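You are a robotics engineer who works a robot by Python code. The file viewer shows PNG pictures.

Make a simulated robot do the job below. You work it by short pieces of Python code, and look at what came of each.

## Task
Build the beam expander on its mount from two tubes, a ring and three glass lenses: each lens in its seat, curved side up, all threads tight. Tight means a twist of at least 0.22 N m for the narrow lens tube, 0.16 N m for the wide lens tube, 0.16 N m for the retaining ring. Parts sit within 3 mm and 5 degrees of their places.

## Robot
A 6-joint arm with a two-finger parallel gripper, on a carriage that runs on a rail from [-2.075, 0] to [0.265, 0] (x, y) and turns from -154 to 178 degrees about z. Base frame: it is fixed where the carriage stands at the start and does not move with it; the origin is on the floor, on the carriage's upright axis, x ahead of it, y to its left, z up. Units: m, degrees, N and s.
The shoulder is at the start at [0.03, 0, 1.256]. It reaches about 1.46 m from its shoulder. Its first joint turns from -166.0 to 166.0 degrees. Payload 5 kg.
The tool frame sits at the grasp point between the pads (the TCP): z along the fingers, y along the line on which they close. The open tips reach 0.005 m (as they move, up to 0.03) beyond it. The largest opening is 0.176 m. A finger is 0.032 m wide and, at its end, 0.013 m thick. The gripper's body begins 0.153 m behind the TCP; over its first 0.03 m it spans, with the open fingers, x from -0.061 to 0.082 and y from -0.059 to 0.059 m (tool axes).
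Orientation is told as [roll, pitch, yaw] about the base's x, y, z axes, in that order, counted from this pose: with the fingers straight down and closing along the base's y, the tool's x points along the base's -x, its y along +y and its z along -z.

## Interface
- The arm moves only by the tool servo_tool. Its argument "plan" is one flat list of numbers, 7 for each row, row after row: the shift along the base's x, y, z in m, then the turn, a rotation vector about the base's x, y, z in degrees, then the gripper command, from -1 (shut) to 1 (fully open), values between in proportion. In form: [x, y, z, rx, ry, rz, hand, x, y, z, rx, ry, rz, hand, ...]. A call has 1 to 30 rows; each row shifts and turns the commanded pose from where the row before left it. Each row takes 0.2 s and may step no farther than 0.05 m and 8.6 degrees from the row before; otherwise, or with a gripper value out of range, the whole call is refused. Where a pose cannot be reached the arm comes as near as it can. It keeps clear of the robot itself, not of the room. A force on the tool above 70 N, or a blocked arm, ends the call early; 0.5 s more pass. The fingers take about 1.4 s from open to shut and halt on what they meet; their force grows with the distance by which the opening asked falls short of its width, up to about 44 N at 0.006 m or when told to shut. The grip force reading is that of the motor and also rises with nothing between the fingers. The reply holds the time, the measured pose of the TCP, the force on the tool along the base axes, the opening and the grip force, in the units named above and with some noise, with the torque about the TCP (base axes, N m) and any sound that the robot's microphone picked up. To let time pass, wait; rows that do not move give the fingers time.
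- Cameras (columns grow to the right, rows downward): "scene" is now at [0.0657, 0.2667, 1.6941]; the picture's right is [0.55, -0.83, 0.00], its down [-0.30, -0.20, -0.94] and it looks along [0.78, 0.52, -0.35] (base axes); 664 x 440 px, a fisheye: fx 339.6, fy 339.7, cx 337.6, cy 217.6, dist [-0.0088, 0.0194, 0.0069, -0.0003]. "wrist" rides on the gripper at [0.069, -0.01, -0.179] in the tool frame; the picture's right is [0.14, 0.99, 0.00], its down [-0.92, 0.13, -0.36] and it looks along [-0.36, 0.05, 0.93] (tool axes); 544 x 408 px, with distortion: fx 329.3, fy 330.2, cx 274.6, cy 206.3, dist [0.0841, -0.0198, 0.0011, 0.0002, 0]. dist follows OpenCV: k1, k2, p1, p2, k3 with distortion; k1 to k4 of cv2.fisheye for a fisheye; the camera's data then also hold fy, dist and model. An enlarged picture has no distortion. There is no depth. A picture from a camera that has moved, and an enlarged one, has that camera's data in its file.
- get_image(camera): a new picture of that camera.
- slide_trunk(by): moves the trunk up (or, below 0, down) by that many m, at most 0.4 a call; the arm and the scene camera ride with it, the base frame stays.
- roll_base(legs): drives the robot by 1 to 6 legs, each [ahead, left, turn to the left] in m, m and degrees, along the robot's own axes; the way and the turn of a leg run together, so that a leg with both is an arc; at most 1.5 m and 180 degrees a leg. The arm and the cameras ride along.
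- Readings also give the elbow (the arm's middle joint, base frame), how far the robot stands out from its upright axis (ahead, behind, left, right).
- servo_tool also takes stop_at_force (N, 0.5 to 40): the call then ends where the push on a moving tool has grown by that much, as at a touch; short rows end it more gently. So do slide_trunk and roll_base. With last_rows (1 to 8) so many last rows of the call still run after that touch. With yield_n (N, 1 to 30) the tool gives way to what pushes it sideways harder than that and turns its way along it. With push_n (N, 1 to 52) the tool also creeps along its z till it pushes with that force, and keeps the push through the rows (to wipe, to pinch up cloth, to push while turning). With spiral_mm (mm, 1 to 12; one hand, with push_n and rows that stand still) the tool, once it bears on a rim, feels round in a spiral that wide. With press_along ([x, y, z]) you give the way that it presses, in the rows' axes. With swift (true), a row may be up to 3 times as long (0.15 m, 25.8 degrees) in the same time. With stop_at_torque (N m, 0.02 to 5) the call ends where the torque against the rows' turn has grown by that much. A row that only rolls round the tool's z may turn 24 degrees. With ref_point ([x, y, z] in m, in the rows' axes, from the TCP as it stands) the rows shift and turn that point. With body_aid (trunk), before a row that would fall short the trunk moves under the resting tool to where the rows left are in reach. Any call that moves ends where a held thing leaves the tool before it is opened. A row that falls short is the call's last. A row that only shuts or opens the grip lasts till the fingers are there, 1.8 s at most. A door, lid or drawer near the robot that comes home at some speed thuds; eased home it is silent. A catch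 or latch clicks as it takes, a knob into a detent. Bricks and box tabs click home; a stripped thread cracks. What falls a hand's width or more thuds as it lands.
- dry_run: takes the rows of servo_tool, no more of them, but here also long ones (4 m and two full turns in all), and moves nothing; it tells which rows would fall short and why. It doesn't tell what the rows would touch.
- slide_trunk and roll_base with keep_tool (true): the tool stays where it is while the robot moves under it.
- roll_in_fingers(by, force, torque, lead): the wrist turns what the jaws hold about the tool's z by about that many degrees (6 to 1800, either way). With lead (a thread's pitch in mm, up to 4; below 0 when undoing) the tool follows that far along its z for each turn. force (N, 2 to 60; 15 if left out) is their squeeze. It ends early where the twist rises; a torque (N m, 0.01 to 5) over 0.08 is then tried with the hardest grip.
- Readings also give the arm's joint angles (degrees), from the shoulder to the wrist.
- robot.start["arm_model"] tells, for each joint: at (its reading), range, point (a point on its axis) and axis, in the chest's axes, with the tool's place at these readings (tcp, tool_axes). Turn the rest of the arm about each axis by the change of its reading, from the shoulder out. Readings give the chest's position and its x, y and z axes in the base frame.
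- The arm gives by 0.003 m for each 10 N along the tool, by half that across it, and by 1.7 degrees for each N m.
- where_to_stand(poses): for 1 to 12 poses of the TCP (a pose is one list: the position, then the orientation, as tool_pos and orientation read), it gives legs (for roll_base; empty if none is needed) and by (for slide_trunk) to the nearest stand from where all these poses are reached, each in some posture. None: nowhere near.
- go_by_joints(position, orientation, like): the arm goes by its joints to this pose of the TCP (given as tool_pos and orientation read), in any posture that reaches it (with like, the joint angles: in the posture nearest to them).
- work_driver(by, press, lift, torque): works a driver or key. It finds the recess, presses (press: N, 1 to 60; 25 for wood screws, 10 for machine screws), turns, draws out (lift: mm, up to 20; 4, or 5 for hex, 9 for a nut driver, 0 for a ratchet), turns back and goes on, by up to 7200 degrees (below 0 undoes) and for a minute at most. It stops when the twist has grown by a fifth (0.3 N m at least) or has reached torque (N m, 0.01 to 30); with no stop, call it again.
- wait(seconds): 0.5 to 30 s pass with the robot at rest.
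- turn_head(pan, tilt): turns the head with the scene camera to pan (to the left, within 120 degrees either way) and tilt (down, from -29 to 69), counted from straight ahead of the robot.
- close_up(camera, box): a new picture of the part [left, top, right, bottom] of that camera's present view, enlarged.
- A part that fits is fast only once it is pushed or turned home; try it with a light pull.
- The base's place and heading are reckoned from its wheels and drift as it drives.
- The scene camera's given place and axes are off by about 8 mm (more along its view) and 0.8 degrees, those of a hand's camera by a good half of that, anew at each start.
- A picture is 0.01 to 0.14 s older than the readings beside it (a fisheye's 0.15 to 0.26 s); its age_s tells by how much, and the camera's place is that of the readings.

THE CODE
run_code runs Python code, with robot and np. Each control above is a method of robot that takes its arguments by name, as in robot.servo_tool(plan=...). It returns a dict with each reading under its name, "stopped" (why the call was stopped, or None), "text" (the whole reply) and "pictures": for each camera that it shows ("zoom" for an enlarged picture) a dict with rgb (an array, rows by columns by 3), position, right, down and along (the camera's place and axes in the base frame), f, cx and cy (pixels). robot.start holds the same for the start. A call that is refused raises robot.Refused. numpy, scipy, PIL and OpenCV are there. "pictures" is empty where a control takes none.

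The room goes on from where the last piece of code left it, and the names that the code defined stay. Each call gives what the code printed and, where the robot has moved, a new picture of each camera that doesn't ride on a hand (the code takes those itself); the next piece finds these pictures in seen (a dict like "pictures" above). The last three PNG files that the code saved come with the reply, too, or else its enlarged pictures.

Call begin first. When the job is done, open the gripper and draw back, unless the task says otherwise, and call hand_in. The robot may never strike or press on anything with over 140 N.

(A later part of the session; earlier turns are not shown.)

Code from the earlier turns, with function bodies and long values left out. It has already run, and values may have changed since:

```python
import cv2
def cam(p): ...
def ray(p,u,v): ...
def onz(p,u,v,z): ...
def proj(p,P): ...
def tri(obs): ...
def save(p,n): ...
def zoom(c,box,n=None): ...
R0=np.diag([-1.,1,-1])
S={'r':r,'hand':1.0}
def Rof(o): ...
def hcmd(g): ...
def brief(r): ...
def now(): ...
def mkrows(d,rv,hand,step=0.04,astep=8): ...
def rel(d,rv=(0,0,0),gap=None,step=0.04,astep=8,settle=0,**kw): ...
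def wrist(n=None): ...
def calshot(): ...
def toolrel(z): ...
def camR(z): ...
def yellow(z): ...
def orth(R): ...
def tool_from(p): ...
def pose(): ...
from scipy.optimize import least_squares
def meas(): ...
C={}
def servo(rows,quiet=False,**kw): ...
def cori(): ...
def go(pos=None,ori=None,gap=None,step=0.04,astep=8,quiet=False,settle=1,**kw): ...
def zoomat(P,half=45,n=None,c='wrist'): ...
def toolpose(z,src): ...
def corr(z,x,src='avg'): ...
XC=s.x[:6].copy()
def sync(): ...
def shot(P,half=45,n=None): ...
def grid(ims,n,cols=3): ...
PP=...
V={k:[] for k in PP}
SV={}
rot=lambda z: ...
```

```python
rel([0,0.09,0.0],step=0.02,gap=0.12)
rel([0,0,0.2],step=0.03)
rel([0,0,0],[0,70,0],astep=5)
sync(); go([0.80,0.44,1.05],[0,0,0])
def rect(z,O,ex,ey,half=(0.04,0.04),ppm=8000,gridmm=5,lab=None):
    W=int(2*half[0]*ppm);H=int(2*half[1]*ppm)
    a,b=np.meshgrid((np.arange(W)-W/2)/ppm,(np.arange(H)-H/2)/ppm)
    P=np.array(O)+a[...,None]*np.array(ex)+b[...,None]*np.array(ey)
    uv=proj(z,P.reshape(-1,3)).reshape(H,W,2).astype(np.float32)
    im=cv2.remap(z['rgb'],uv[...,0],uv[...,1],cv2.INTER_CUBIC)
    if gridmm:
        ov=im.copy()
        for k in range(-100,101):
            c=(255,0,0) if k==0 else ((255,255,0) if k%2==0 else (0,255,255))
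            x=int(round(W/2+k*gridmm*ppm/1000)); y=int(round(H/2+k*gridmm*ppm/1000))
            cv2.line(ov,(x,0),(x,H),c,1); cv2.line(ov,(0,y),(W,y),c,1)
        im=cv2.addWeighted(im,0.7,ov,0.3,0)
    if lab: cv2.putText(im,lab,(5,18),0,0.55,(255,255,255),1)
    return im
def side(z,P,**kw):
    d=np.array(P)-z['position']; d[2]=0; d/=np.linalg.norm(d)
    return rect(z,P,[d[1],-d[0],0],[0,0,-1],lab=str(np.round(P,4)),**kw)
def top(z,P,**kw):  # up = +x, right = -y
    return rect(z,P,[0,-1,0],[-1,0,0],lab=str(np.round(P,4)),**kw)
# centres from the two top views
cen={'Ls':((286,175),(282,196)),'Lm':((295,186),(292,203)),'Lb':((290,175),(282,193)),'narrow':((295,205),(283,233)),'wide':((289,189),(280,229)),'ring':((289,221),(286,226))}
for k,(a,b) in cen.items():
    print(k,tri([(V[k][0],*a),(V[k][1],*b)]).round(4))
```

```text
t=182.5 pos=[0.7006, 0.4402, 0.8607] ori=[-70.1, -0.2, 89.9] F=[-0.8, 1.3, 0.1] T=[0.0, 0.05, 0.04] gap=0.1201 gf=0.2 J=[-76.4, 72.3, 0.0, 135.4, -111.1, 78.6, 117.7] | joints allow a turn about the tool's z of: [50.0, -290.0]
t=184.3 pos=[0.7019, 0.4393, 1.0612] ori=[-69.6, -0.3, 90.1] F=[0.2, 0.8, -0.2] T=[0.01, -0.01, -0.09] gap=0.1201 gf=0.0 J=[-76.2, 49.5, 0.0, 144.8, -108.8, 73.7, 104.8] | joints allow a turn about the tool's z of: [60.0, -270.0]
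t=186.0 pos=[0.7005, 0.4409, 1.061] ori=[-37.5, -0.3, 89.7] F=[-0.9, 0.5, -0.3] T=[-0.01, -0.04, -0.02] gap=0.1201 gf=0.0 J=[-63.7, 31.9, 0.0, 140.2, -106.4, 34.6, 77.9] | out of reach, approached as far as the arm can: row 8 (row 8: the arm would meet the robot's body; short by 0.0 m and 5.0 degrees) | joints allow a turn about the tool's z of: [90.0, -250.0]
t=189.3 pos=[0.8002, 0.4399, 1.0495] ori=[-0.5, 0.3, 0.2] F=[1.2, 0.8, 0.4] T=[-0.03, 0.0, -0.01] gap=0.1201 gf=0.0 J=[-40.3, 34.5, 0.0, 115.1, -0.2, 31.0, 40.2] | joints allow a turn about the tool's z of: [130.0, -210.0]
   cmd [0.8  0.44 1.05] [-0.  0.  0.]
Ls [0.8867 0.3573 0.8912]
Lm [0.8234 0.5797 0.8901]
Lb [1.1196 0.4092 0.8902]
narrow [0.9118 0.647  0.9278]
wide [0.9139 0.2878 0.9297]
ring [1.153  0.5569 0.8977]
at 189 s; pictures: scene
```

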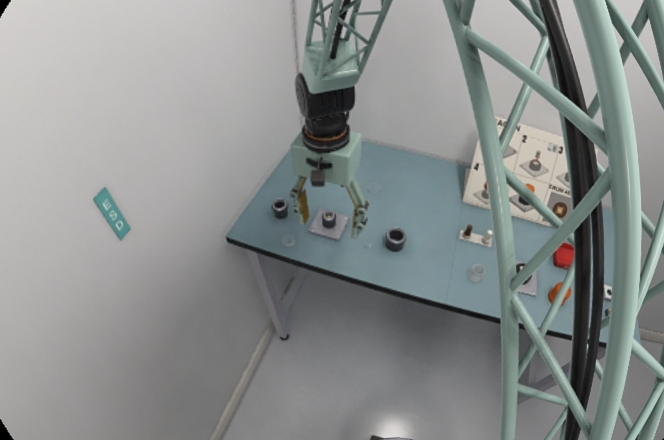

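```python
XY={'Ls':[0.8867,0.3573],'Lm':[0.8234,0.5797],'Lb':[1.1196,0.4092],'narrow':[0.9118,0.647],'wide':[0.9139,0.2878],'ring':[1.153,0.5569],'mount':[0.9199,0.4903]}
grid([side(SV[k],XY[k]+[0.91],half=(0.035,0.035),ppm=10000) for k in ('mount','narrow','wide')]+[side(SV['ring2'],XY['ring']+[0.91],half=(0.035,0.035),ppm=10000)],'a.png',2)
grid([side(SV[k],XY[k]+[0.89],half=(0.03,0.015),ppm=16000) for k in ('Ls','Lm','Lb')],'b.png',1)
```

```text
at 189 s; pictures: a.png, b.png
```

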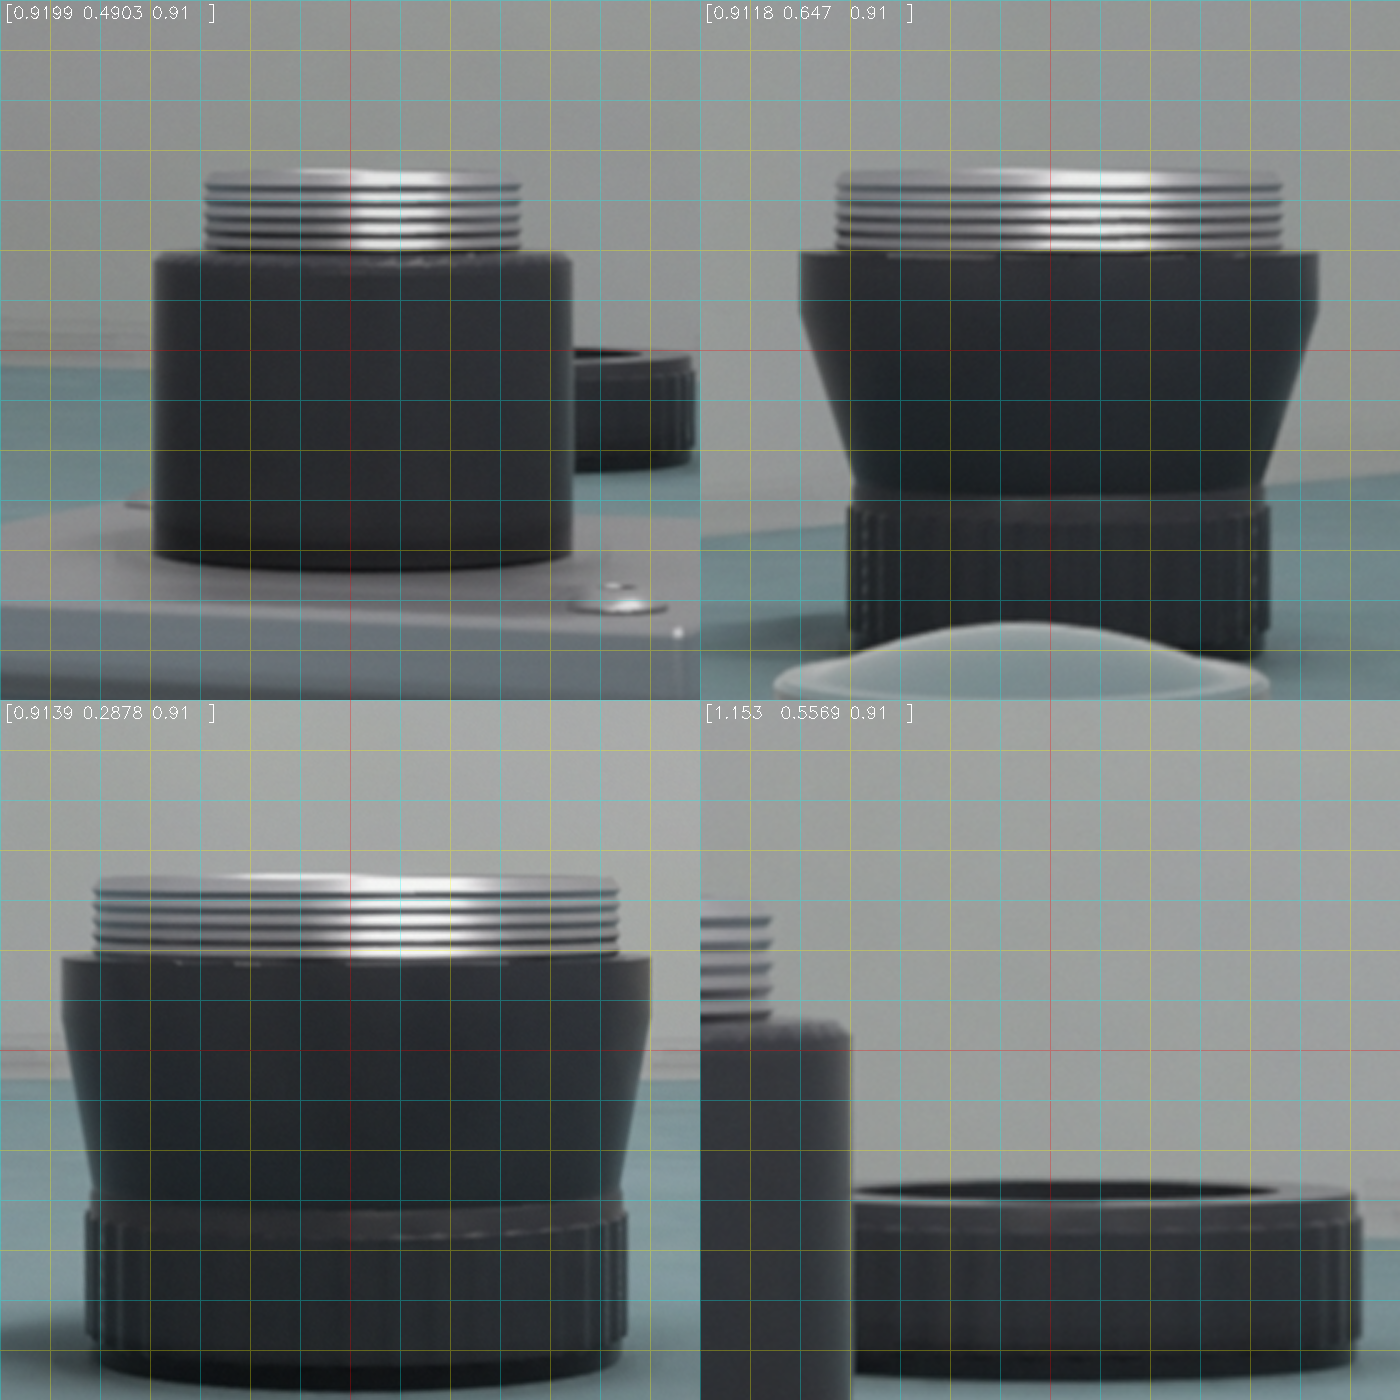

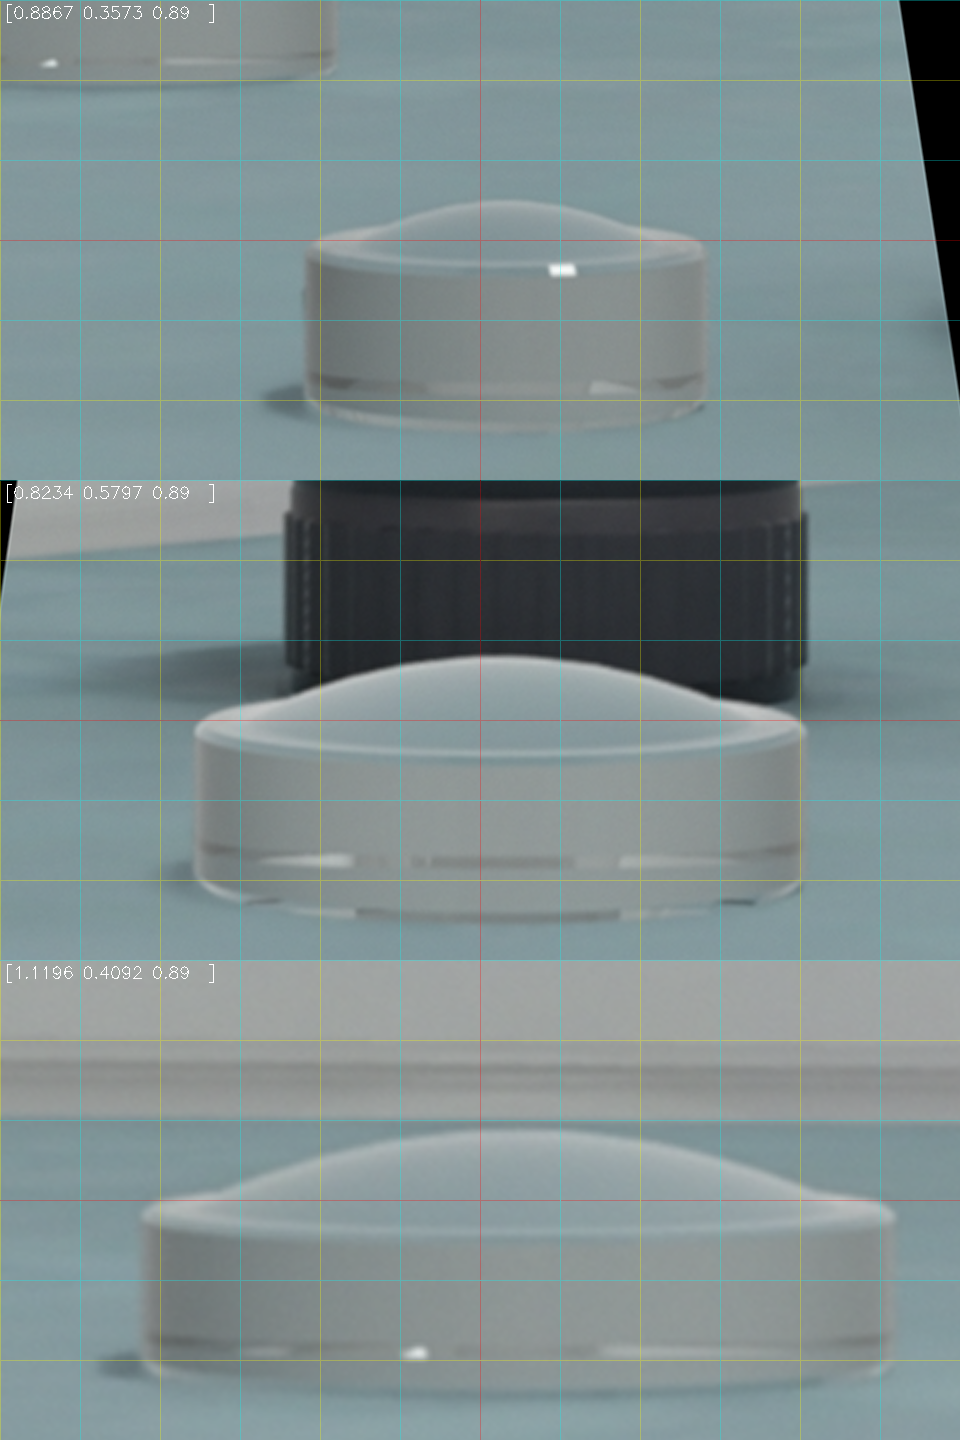

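```python
SE={}
for k in ('mount','wide','narrow'):
    P=np.array(XY[k]+[0.928])
    go([P[0]-0.0,P[1]-(0.0 if k!='narrow' else 0.0),0.985],[0,0,0],gap=0.10,quiet=True)
    go([P[0]+0.069,P[1]+0.012,0.985],[0,0,0],quiet=True); sync()
    a=shot(P,half=34 if k=='mount' else 55)
    go([P[0]-0.10,P[1]+0.012,0.985],[0,0,0],quiet=True); sync()
    b=shot(P,half=34 if k=='mount' else 50)
    SE[k]=(a,b)
grid([top(SE[k][i],XY[k]+[0.928],half=(0.03,0.03),ppm=9000,gridmm=0) for i in (0,1) for k in ('mount','narrow','wide')],'a.png')
for k in SE: print(k,[ (s['position']-np.array(XY[k]+[0.928])).round(4) for s in SE[k]])
```

```text
mount [array([ 0.0024, -0.0009,  0.2374]), array([-0.1701, -0.0011,  0.2402])]
wide [array([0.0023, 0.004 , 0.236 ]), array([-0.1657, -0.0031,  0.2394])]
narrow [array([-0.0007,  0.0031,  0.2369]), array([-0.1683, -0.0003,  0.2394])]
at 209 s; pictures: scene, a.png
```

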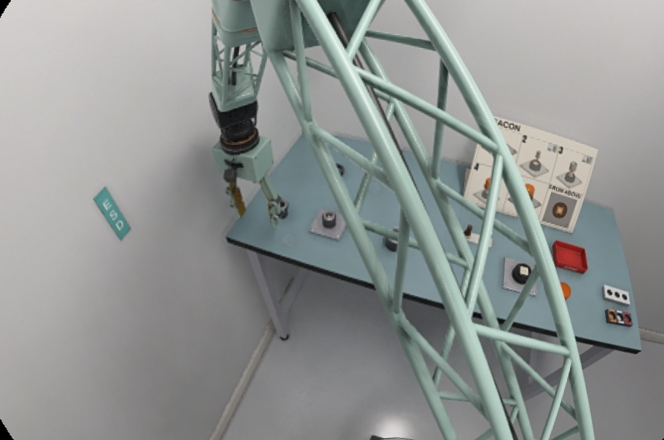

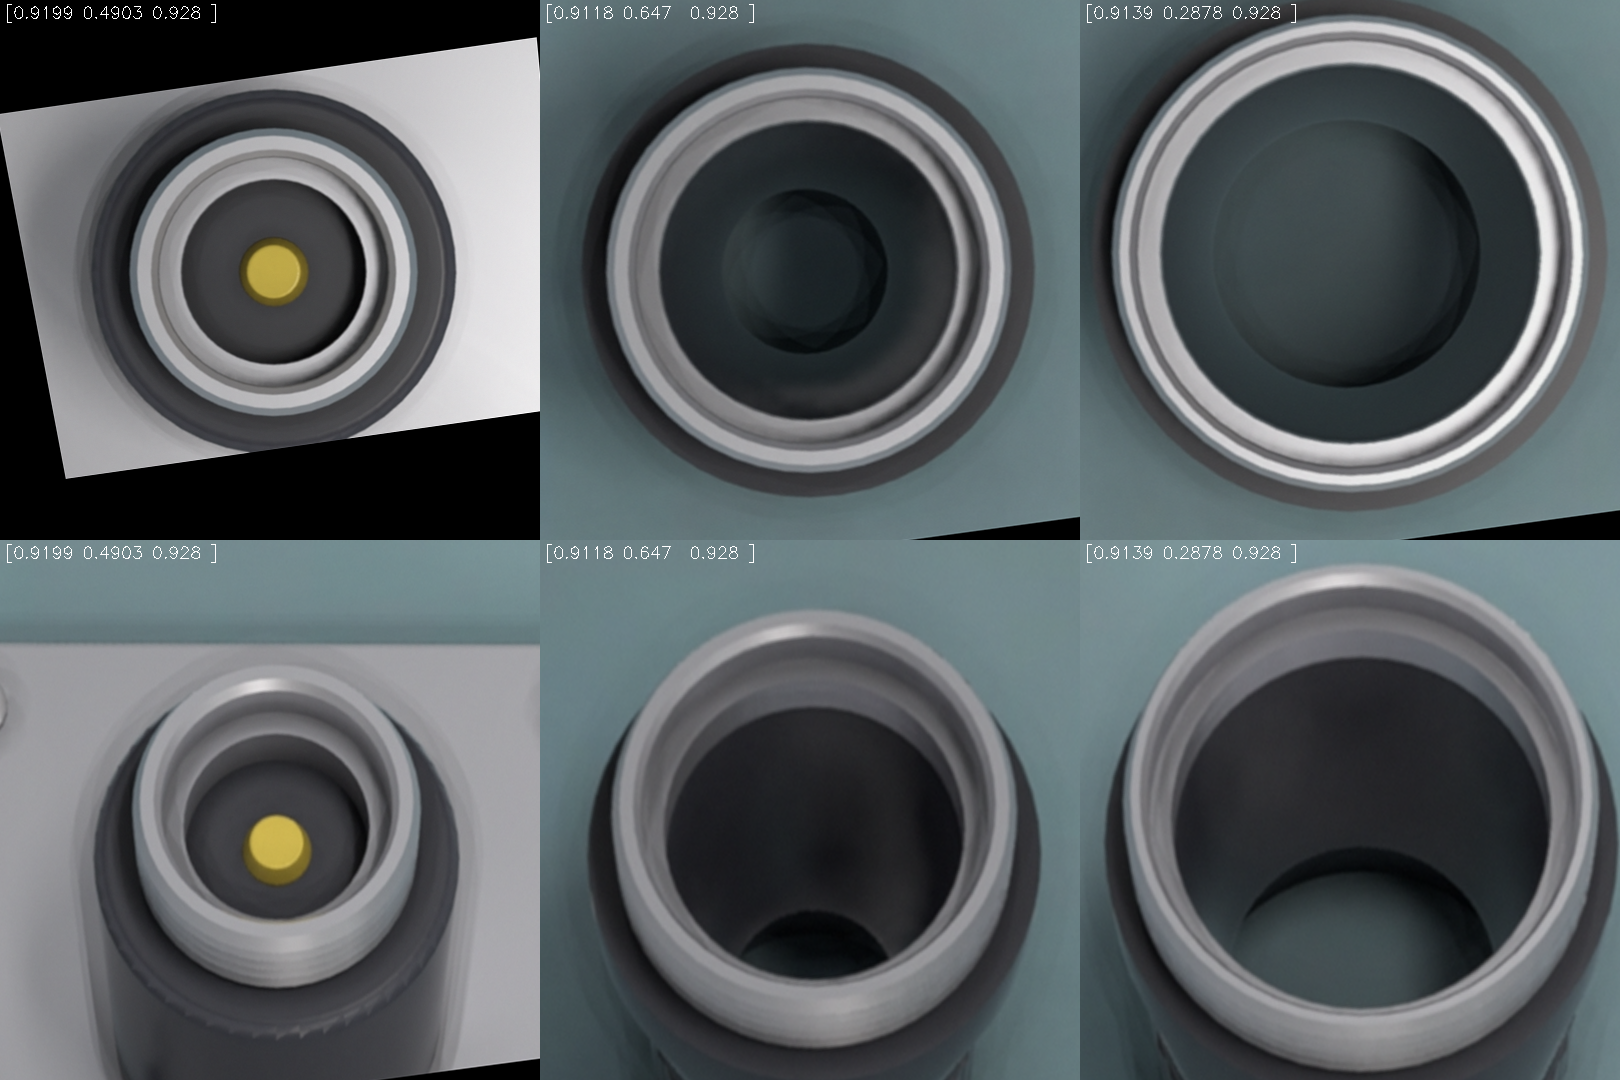

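```python
go([0.82,0.62,1.02],quiet=True)
go([0.83,0.40,1.0],[0,0,0],quiet=True)
FG={}
for g in (0.07,0.055,0.04,0.025,0.0):
    go(gap=g,settle=4,quiet=True); now()
    z=zoom('wrist',[195,100,365,228]); z['tool_pos']=S['r']['tool_pos']; z['ori']=S['r']['orientation']
    q=corr(z,XC); q['gap']=S['r']['finger_gap']; FG[g]=q; print(g,q['gap'],S['r']['grasp_force'])
go(gap=0.03,settle=3,quiet=True)
grid(list(FG.values()),'a.png',3)
```

```text
0.07 0.0699 0.3
0.055 0.0546 0.6
0.04 0.0402 0.1
0.025 0.0254 0.1
0.0 0.0 32.5
at 223 s; pictures: scene, a.png
```

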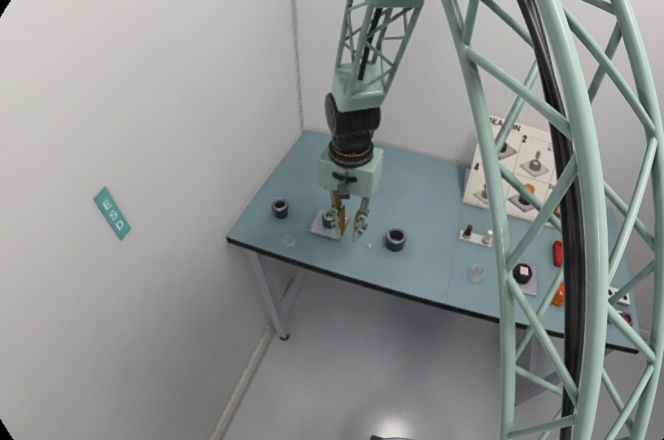

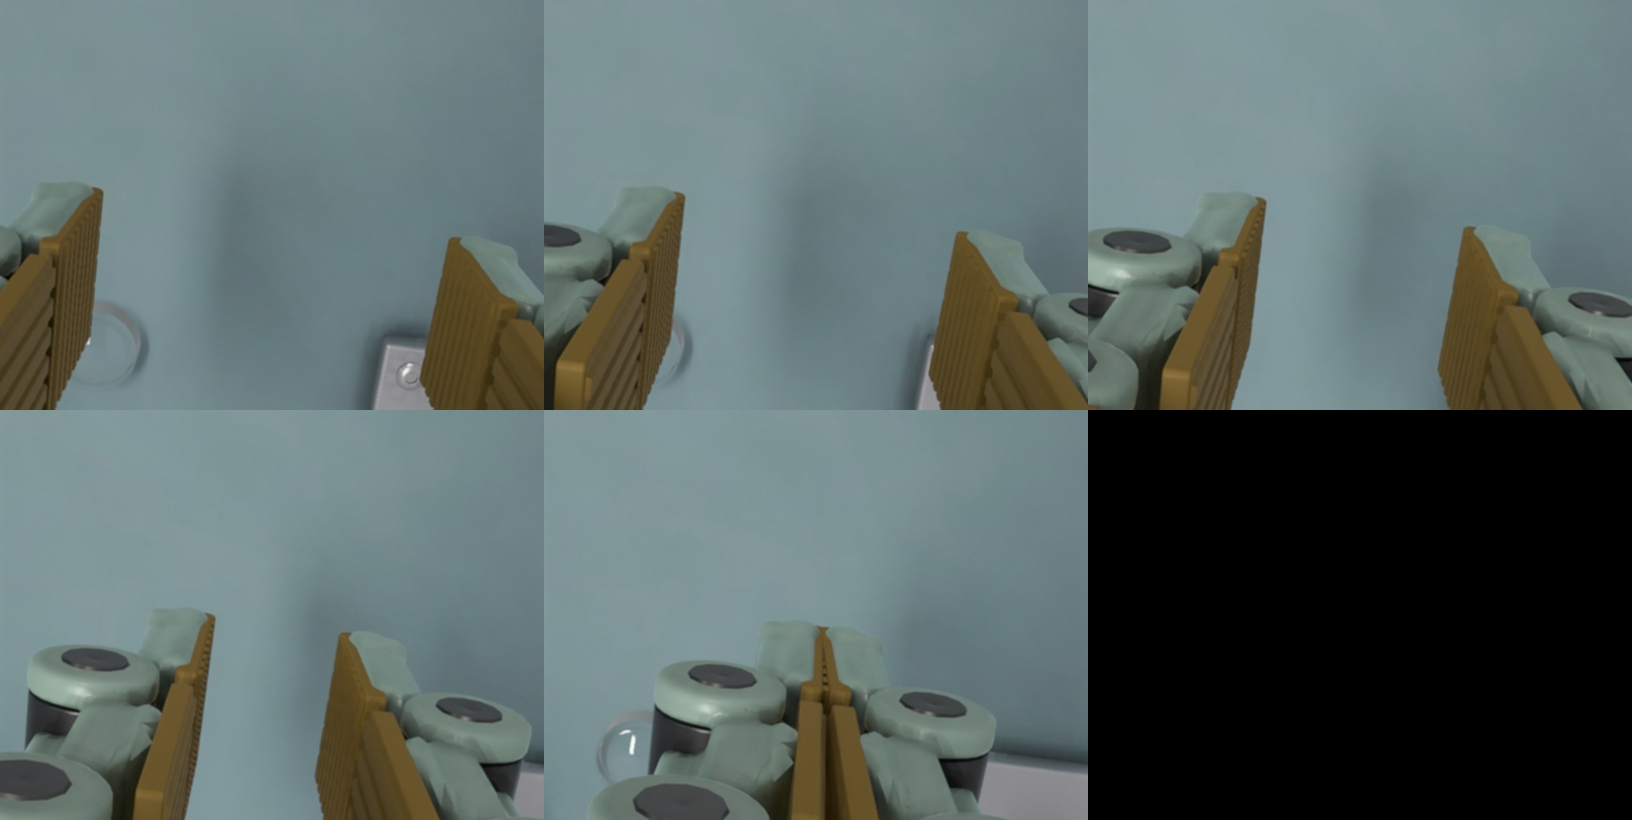

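```python
def tray(q,u,v):
    o,d=ray(q,u,v); return q['R'].T@(o-q['t']),q['R'].T@d
def tplane(q,u,v,ax,val):
    o,d=tray(q,u,v); return o+d*(val-o[ax])/d[ax]
for g,pts in {0.07:[(103,190),(450,238),(421,375)],0.055:[(141,194),(413,233),(386,372)],0.04:[(178,199),(376,228),(350,370)],0.025:[(215,205),(340,224),(315,364)]}.items():
    q=FG[g]
    print(g,[tplane(q,*pts[0],0,0.016).round(4),tplane(q,*pts[1],0,0.016).round(4),tplane(q,*pts[2],0,-0.016).round(4)],tplane(q,*pts[1],1,q['gap']/2).round(4),tplane(q,*pts[2],1,q['gap']/2).round(4))
print(tplane(FG[0.0],279,217,0,0.016))
sync()
go([0.82,0.41,0.925],[0,0,0],gap=0.03)
r=rel([0,0,-0.03],step=0.002,stop_at_force=3)
print(r['text'])
for i in range(2): r=now(); print(r['tool_pos'],r['force'],r.get('mean force'),tool_from(wrist())[0])
```

```text
0.07 [array([ 0.016 , -0.0351,  0.026 ]), array([0.016 , 0.0351, 0.0252]), array([-0.016 ,  0.0361,  0.0297])] [0.0162 0.0349 0.0245] [-0.014   0.035   0.0245]
0.055 [array([ 0.016 , -0.0276,  0.027 ]), array([0.016 , 0.0275, 0.0252]), array([-0.016 ,  0.0283,  0.0288])] [0.0163 0.0273 0.024 ] [-0.0138  0.0273  0.0234]
0.04 [array([ 0.016 , -0.0201,  0.027 ]), array([0.016 , 0.02  , 0.0252]), array([-0.016 ,  0.0204,  0.0273])] [0.0158 0.0201 0.026 ] [-0.0153  0.0201  0.0256]
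0.025 [array([ 0.016 , -0.0126,  0.0262]), array([0.016 , 0.0126, 0.0245]), array([-0.016 ,  0.0128,  0.0282])] [0.0158 0.0127 0.0253] [-0.0155  0.0127  0.0269]
[0.016      0.00027767 0.02350112]
t=224.6 pos=[0.818, 0.411, 0.9239] ori=[0.2, -0.1, 0.0] F=[-0.1, 0.0, 0.1] T=[-0.01, -0.01, 0.0] gap=0.0298 gf=0.2 J=[-37.4, 44.3, 0.0, 117.6, 0.1, 18.0, 37.3] | joints allow a turn about the tool's z of: [130.0, -210.0]
   cmd [0.82  0.41  0.925] [-0.  0.  0.]
t=226.9 pos=[0.8193, 0.4101, 0.9099] ori=[0.2, 0.0, -0.1] F=[-0.3, -0.2, -0.8] T=[-0.02, -0.01, -0.03] gap=0.0298 gf=0.2 J=[-37.3, 45.6, 0.0, 117.3, 0.2, 17.0, 37.1] STOPPED: stopped in row 9: the force on the tool changed by as much as was asked; the commanded pose now lies on the row's line, as far along as the tool got | joints allow a turn about the tool's z of: [130.0, -210.0] | stopped in row 9: the force on the tool changed by as much as was asked; the commanded pose now lies on the row's line, as far along as the tool got
time_s: 226.9
tool_pos: [0.8193, 0.4101, 0.9099]
orientation: [0.2, 0.0, -0.1]
force: [-0.3, -0.2, -0.8]
ft_torque: [-0.02, -0.01, -0.03]
finger_gap: 0.0298
grasp_force: 0.2
joint angles: [-37.3, 45.6, 0.0, 117.3, 0.2, 17.0, 37.1]
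elbow: [0.6761, 0.2991, 1.6805]
joints allow a turn about the tool's z of: [130.0, -210.0]
trunk travel left (down, up): [-0.223, 0.127]
robot x, y, heading: [0.2522, 0.003, 0.1]
stands out: [0.638, 2.556, 0.478, 0.247]
chest position: [0.2505, -0.0002, 1.2556]
chest axes: [[1.0, 0.0001, 0.0], [-0.0001, 1.0, 0.0], [0.0, 0.0, 1.0]]
head pan, tilt: [20.1, 47.9]
stopped in row 9: the force on the tool changed by as much as was asked; the commanded pose now lies on the row's line, as far along as the tool got
[0.8189, 0.4099, 0.9094] [0.5, 0.1, 0.2] [0.25, 0.02, 0.31] [0.81883655 0.41123896 0.90902129]
[0.819, 0.41, 0.9094] [-0.6, 0.0, 0.5] [-0.02, -0.18, -0.14] [0.81891453 0.41136494 0.90901422]
at 228 s; pictures: scene
```

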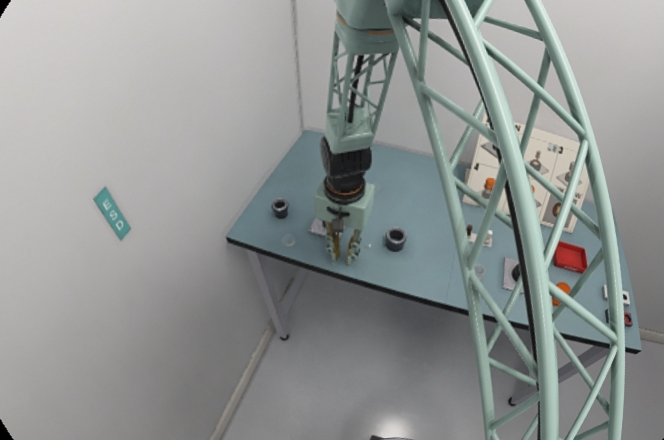

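```python
def creep(dz=-0.0005,n=8,lim=4):
    for i in range(n):
        r=servo([[0,0,dz,0,0,0,S['hand']]]+[[0,0,0,0,0,0,S['hand']]]*4,quiet=True)
        print(i,r['tool_pos'],round(tool_from(wrist())[0][2],4),r['mean force'],r['ft_torque'],r['finger_gap'],r['stopped'])
        if r['mean force'][2]>lim or r['stopped']: break
    return r
creep()
rel([0,0,0.02])
```

```text
0 [0.8191, 0.41, 0.9093] 0.9089 [-0.2, -0.06, 2.42] [-0.01, 0.02, -0.01] 0.0298 None
1 [0.8191, 0.41, 0.9093] 0.9089 [-0.49, 0.08, 2.4] [-0.08, -0.01, 0.0] 0.0298 None
2 [0.8191, 0.41, 0.9093] 0.9089 [-0.14, 0.11, 2.57] [-0.07, 0.0, 0.03] 0.0298 None
3 [0.8191, 0.41, 0.9093] 0.9089 [-0.48, -0.05, 5.48] [-0.1, 0.03, -0.01] 0.0298 None
t=233.7 pos=[0.8194, 0.4114, 0.926] ori=[0.2, 0.0, -0.1] F=[0.7, 0.3, 0.2] T=[-0.03, 0.03, 0.01] gap=0.0298 gf=0.0 J=[-37.2, 44.2, 0.0, 117.3, 0.3, 18.4, 37.0] | joints allow a turn about the tool's z of: [130.0, -210.0]
at 234 s; pictures: scene
```

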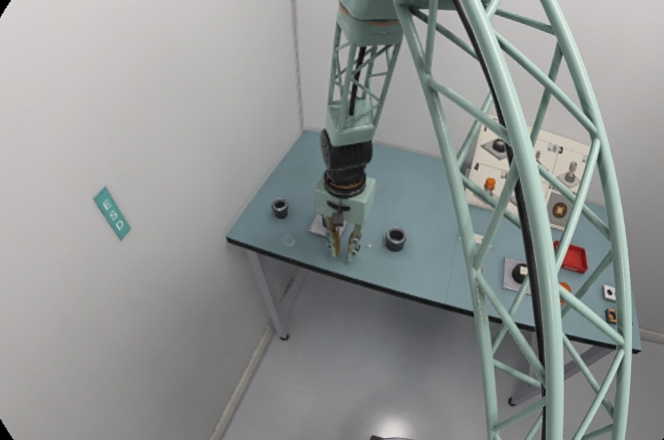

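```python
ZT=0.8797; TIP=0.0295
def tshot(d=0.03,half=45,off=(0,0)):
    now()
    t,R=np.array(S['r']['tool_pos']),Rof(S['r']['orientation'])@R0
    z=zoomat(t+R@np.array([off[0],off[1],d]),half); q=corr(z,XC)
    C['p']=q['t'].copy(); C['R']=q['R']@R0.T
    return q
def tview(q,d,circles=(),half=0.025,ppm=14000,gridmm=0):
    # view in tool frame at depth d: right=+y tool, up=+x tool
    R=q['R']; O=q['t']+R[:,2]*d
    im=rect(q,O,R[:,1],-R[:,0],half=(half,half),ppm=ppm,gridmm=gridmm,lab='d=%.4f z=%.4f'%(d,O[2]))
    H=im.shape[0]; ov=im.copy()
    for c in circles:
        r,dd,cx,cy=(list(c)+[0,0])[:4]
        a=np.linspace(0,2*np.pi,120,endpoint=False)
        P=np.stack([cx+r*np.cos(a),cy+r*np.sin(a),np.full_like(a,dd)],1)
        o=R.T@(q['position']-q['t'])
        P=o+(P-o)*(d-o[2])/(dd-o[2])
        for p in P: cv2.circle(ov,(int(round((H/2+p[1]*ppm)*16)),int(round((H/2-p[0]*ppm)*16))),16,(255,0,0),-1,cv2.LINE_AA,4)
    cv2.drawMarker(ov,(H//2,H//2),(255,0,0),cv2.MARKER_CROSS,14,1)
    return ov
sync()
go([0.84,0.39,0.99],[0,0,-70],gap=0.04,quiet=True)
go(XY['Ls']+[0.99],quiet=True)
go(XY['Ls']+[0.94],step=0.015,stop_at_force=5)
q=tshot(0.05); d=q['t'][2]-(ZT+0.010); print(q['t'],d)
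save(tview(q,d,[(0.0125,d),(0.0125,d+0.01)]),'a.png'); wrist('b.png')
```

```text
t=240.0 pos=[0.8862, 0.3554, 0.9405] ori=[-0.1, 0.1, -70.0] F=[-0.2, -0.1, -0.2] T=[-0.08, 0.01, 0.01] gap=0.0400 gf=0.1 J=[-30.4, 44.1, 0.0, 113.8, 0.2, 22.1, 100.2] | joints allow a turn about the tool's z of: [70.0, -270.0]
   cmd [0.8867 0.3573 0.94  ] [ -0.   0. -70.]
[0.88614602 0.35588883 0.94027969] 0.050579690932637145
at 241 s; pictures: scene, a.png, b.png
```

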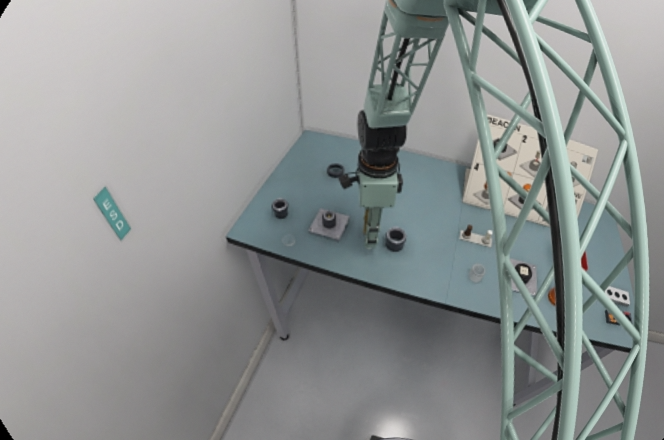

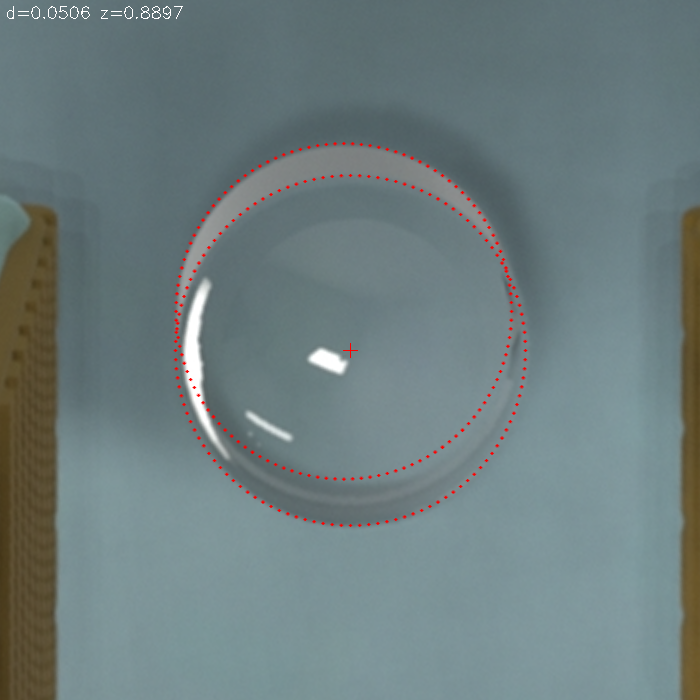

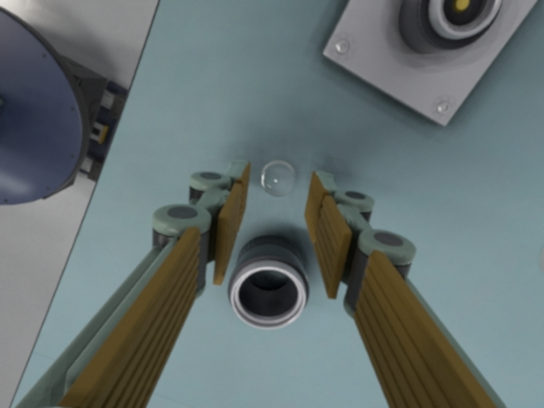

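```python
ZG=ZT+0.0048+TIP
rel([0,0,ZG-q['t'][2]],step=0.005,stop_at_force=4,gap=0.034)
q=tshot(0.03); d=q['t'][2]-(ZT+0.010); print(q['t'],d,S['r']['tool_pos'])
save(tview(q,d,[(0.0125,d),(0.0125,d+0.01)]),'a.png')
```

```text
t=242.2 pos=[0.8872, 0.3562, 0.9158] ori=[-0.1, 0.1, -70.0] F=[-0.6, -1.0, -0.3] T=[0.03, -0.04, -0.02] gap=0.0339 gf=0.0 J=[-30.4, 46.1, 0.0, 113.8, 0.2, 20.0, 100.2] | joints allow a turn about the tool's z of: [70.0, -270.0]
[0.88673237 0.3567042  0.91411153] 0.02441153149882369 [0.8869, 0.3572, 0.9137]
at 243 s; pictures: scene, a.png
```

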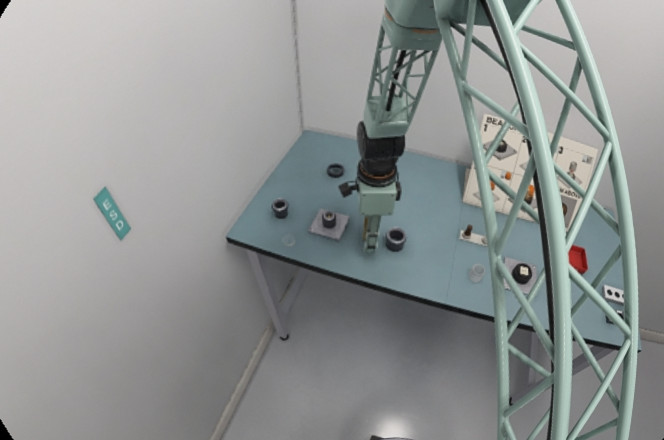

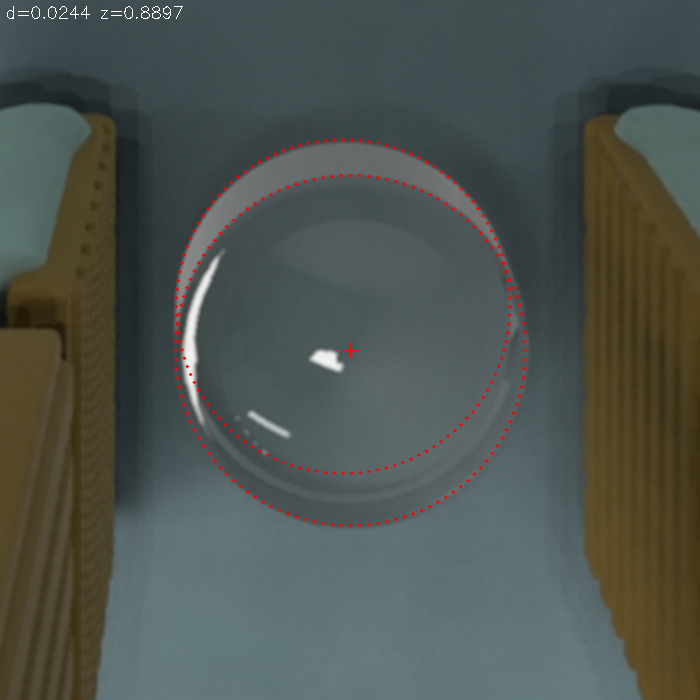

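```python
def grip(g,n=3):
    return servo([[0,0,0,0,0,0,hcmd(g)]]*n)
grip(0.028); grip(0.022,5)
q=tshot(0.03); dL=q['t'][2]-(ZT+0.010); print(q['t'],dL)
a=tview(q,dL,[(0.0125,dL),(0.0125,dL+0.01)])
rel([0,0,0.02],step=0.005,settle=2)
q=tshot(0.03)
grid([a,tview(q,dL,[(0.0125,dL),(0.0125,dL+0.01)])],'a.png',2)
```

```text
t=243.6 pos=[0.887, 0.3573, 0.9137] ori=[-0.1, 0.1, -69.9] F=[0.4, 0.1, -0.2] T=[0.0, -0.01, -0.03] gap=0.0279 gf=0.1 J=[-30.4, 46.2, 0.0, 113.9, 0.2, 19.9, 100.2] | mean force: [0.14, 0.15, 0.04] | joints allow a turn about the tool's z of: [70.0, -270.0]
t=245.4 pos=[0.887, 0.3573, 0.9137] ori=[-0.1, 0.1, -69.9] F=[-0.1, 0.1, 1.0] T=[0.0, -0.03, 0.03] gap=0.0249 gf=14.2 J=[-30.4, 46.2, 0.0, 113.9, 0.2, 19.9, 100.2] | mean force: [0.07, -0.04, -0.26] | joints allow a turn about the tool's z of: [70.0, -270.0]
[0.88679263 0.35676161 0.91406086] 0.02436086224787093
t=247.2 pos=[0.887, 0.3552, 0.9335] ori=[-0.1, 0.1, -70.0] F=[-0.1, -0.1, -0.4] T=[-0.03, 0.0, 0.02] gap=0.0249 gf=14.4 J=[-30.4, 44.5, 0.0, 113.9, 0.2, 21.6, 100.2] | mean force: [-0.04, -0.2, 0.17] | joints allow a turn about the tool's z of: [70.0, -270.0]
at 248 s; pictures: scene, a.png
```

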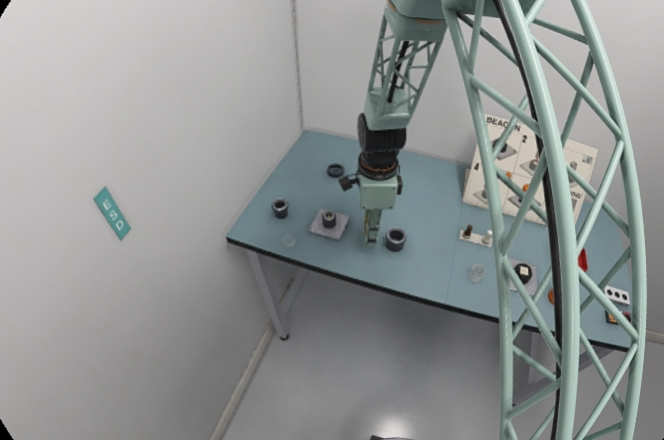

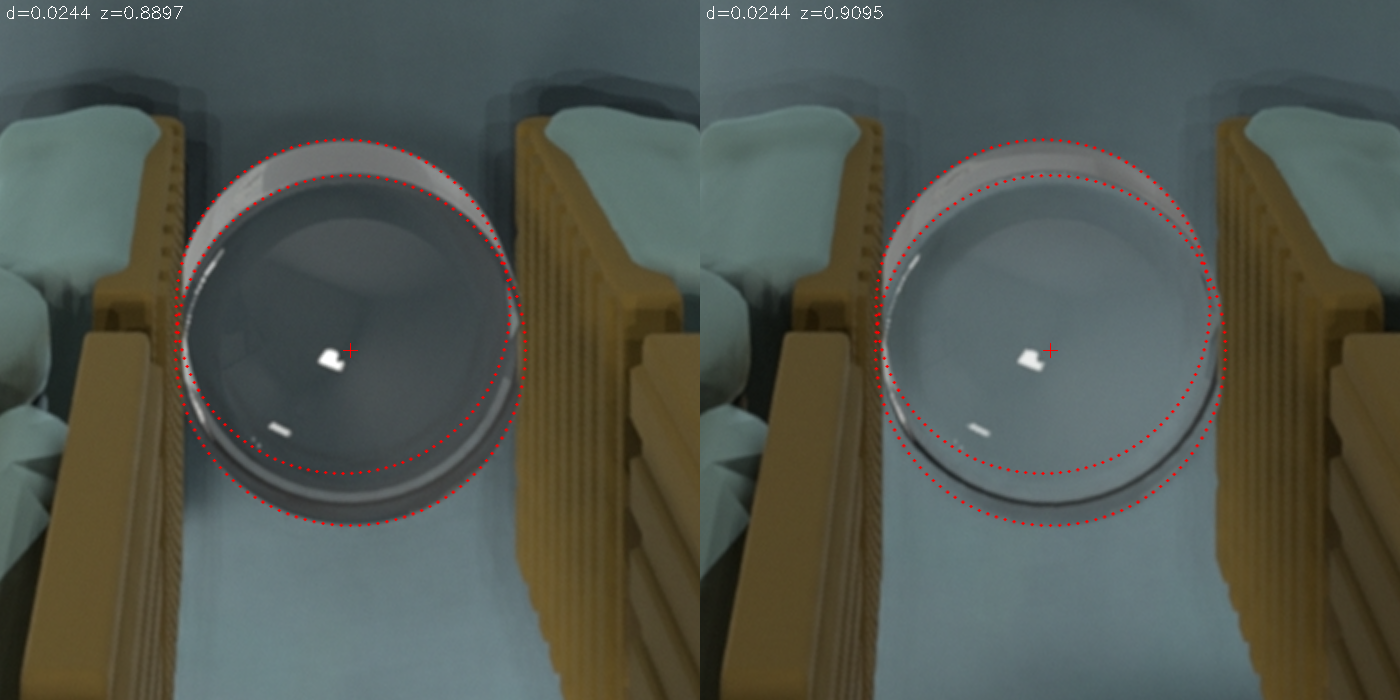

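```python
go([None,None,0.99],step=0.015,quiet=True)
go(XY['mount']+[0.99],[0,0,-70],step=0.02,quiet=True)
sync()
go(XY['mount']+[0.967],[0,0,-70],step=0.006,stop_at_force=3)
ZR=ZT+0.048
q=tshot(0.035); d=q['t'][2]-ZR; print(q['t'],d)
save(tview(q,d,[(0.0155,d),(0.021,d+0.009)]),'a.png')
```

```text
t=253.2 pos=[0.9209, 0.4914, 0.9671] ori=[-0.1, 0.1, -69.9] F=[1.3, -0.6, -0.8] T=[-0.02, 0.02, 0.01] gap=0.0249 gf=14.7 J=[-37.5, 47.1, 0.0, 99.0, 0.1, 33.9, 107.4] | joints allow a turn about the tool's z of: [60.0, -280.0]
   cmd [0.9199 0.4903 0.967 ] [  0.   0. -70.]
[0.92052461 0.4915537  0.96756029] 0.039860285153139885
at 254 s; pictures: scene, a.png
```

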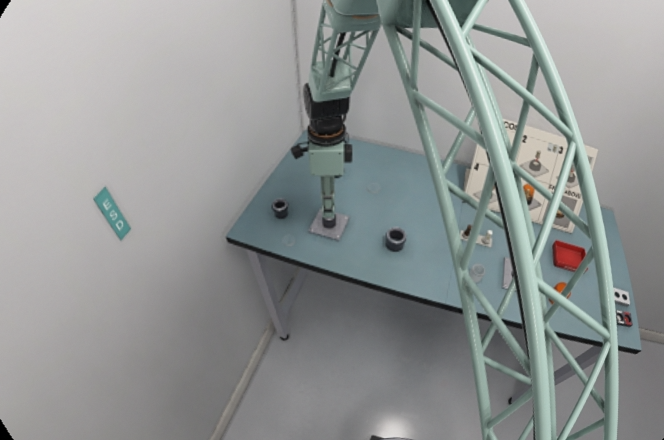

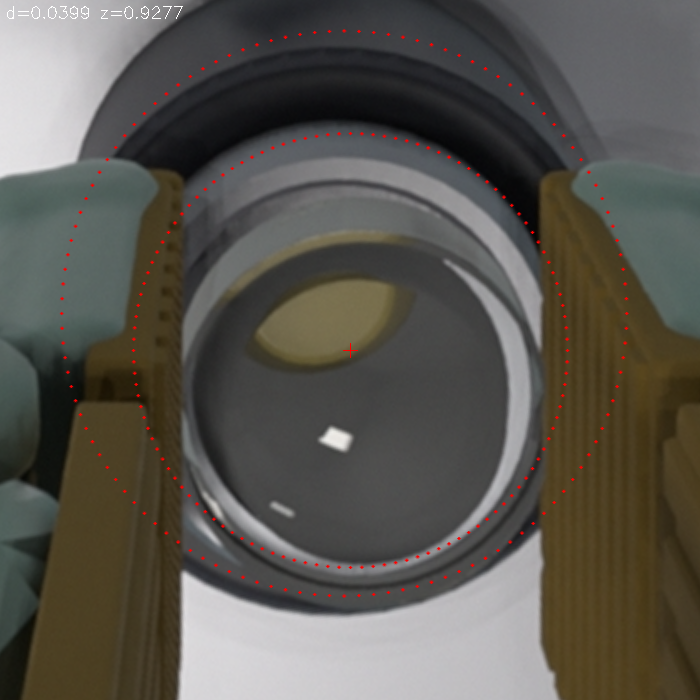

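```python
from scipy.ndimage import map_coordinates, gaussian_filter
def edgefit(q,specs,c0=(0,0),win=0.0008,iters=3,fitr=False,verbose=True):
    # specs: (r,d,a0,a1,pol) angles in deg from tool +x toward +y; pol=+1 brighter outside
    g=gaussian_filter(q['rgb'].astype(float).mean(2),1.0); c=np.array(c0,float); dr=np.zeros(len(specs))
    for it in range(iters):
        A=[];b=[]
        for j,(r,d,a0,a1,pol) in enumerate(specs):
            for a in np.radians(np.arange(a0,a1+0.1,2)):
                s=np.arange(-win,win,0.00004); n=np.array([np.cos(a),np.sin(a)])
                P=np.c_[c+(r+dr[j]+s)[:,None]*n,np.full(len(s),d)]
                uv=proj(q,q['t']+P@q['R'].T)
                if uv.min()<1 or uv[:,0].max()>g.shape[1]-2 or uv[:,1].max()>g.shape[0]-2: continue
                v=np.gradient(map_coordinates(g,[uv[:,1],uv[:,0]],order=3,prefilter=False))
                v=v*pol if pol else abs(v)
                k=np.argmax(v)
                if 0<k<len(s)-1 and v[k]>0.4:
                    e=np.zeros(len(specs)); e[j]=1
                    A.append(np.r_[n,e] if fitr else n); b.append(s[k])
        A=np.array(A);b=np.array(b)
        x=least_squares(lambda x:A@x-b*1000,np.zeros(A.shape[1]),loss='cauchy',f_scale=0.08).x/1000
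        c=c+x[:2]
        if fitr: dr+=x[2:]
    e=A@x-b
    if verbose: print('centre mm',(c*1000).round(2),'dr',(dr*1000).round(2),'n',len(b),'med err mm',round(np.median(abs(e))*1000,3))
    return c
c=edgefit(q,[(0.015,d,-45,60,-1),(0.021,d+0.0095,160,215,1)],(-0.0012,-0.0005))
c=edgefit(q,[(0.015,d,-45,60,-1),(0.021,d+0.0095,160,215,1)],(-0.0012,-0.0005),fitr=True)
save(tview(q,d,[(0.015,d,*c),(0.021,d+0.0095,*c),(0.0125,dL+0.01)]),'a.png')
print(q['t']+q['R']@np.r_[c,d])
```

```text
centre mm [-1.26 -0.49] dr [0. 0.] n 77 med err mm 0.046
centre mm [-1.35 -0.54] dr [0.11 0.28] n 77 med err mm 0.002
[0.92042587 0.49014235 0.92769871]
at 254 s; pictures: a.png
```

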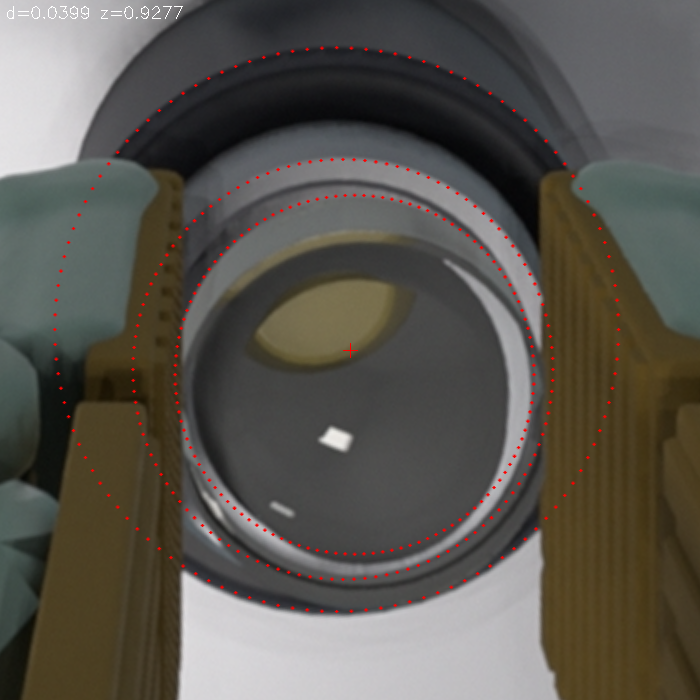

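```python
def tmove(q,c,dz=0,**kw):
    v=q['R']@np.r_[c,0]; v[2]=dz
    return rel(v,step=0.002,settle=2,**kw)
tmove(q,c,-0.003,stop_at_force=3)
for i in range(3):
    q=tshot(0.035); d=q['t'][2]-ZR; print(q['t'],d)
    c=edgefit(q,[(0.0151,d,-45,60,-1),(0.0212,d+0.0095,160,215,1)],(0,0),win=0.001)
    if np.linalg.norm(c)<0.00025: break
    if i<2: tmove(q,c)
save(tview(q,d,[(0.015,d,*c),(0.021,d+0.0095,*c),(0.0125,dL+0.01)]),'a.png')
```

```text
t=254.7 pos=[0.92, 0.4896, 0.9635] ori=[-0.1, 0.1, -69.9] F=[-0.3, 0.1, 0.4] T=[-0.05, -0.01, 0.01] gap=0.0249 gf=14.5 J=[-37.4, 47.2, 0.0, 99.2, 0.1, 33.5, 107.3] | mean force: [-0.19, 0.21, -0.65] | joints allow a turn about the tool's z of: [60.0, -280.0]
[0.91992865 0.48976354 0.96437596] 0.03667596218093194
centre mm [-0.2   0.33] dr [0. 0.] n 78 med err mm 0.02
t=255.9 pos=[0.9206, 0.4896, 0.9645] ori=[-0.1, 0.1, -69.9] F=[1.6, -0.7, 0.1] T=[0.02, -0.01, 0.01] gap=0.0249 gf=14.5 J=[-37.4, 47.3, 0.0, 99.1, 0.1, 33.6, 107.3] | mean force: [0.37, 0.53, -0.02] | joints allow a turn about the tool's z of: [60.0, -280.0]
[0.9206104  0.48965822 0.96434162] 0.0366416211887558
centre mm [-0.19 -0.66] dr [0. 0.] n 77 med err mm 0.003
t=257.2 pos=[0.9207, 0.4905, 0.9652] ori=[-0.1, 0.1, -70.0] F=[0.6, -0.6, -0.4] T=[-0.01, 0.02, -0.05] gap=0.0249 gf=15.0 J=[-37.4, 47.2, 0.0, 99.2, 0.1, 33.5, 107.3] | mean force: [-0.17, -0.08, -0.05] | joints allow a turn about the tool's z of: [60.0, -280.0]
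[0.92054709 0.48986825 0.96484347] 0.037143473211567746
centre mm [ 0.12 -0.01] dr [0. 0.] n 77 med err mm 0.078
at 258 s; pictures: scene, a.png
```

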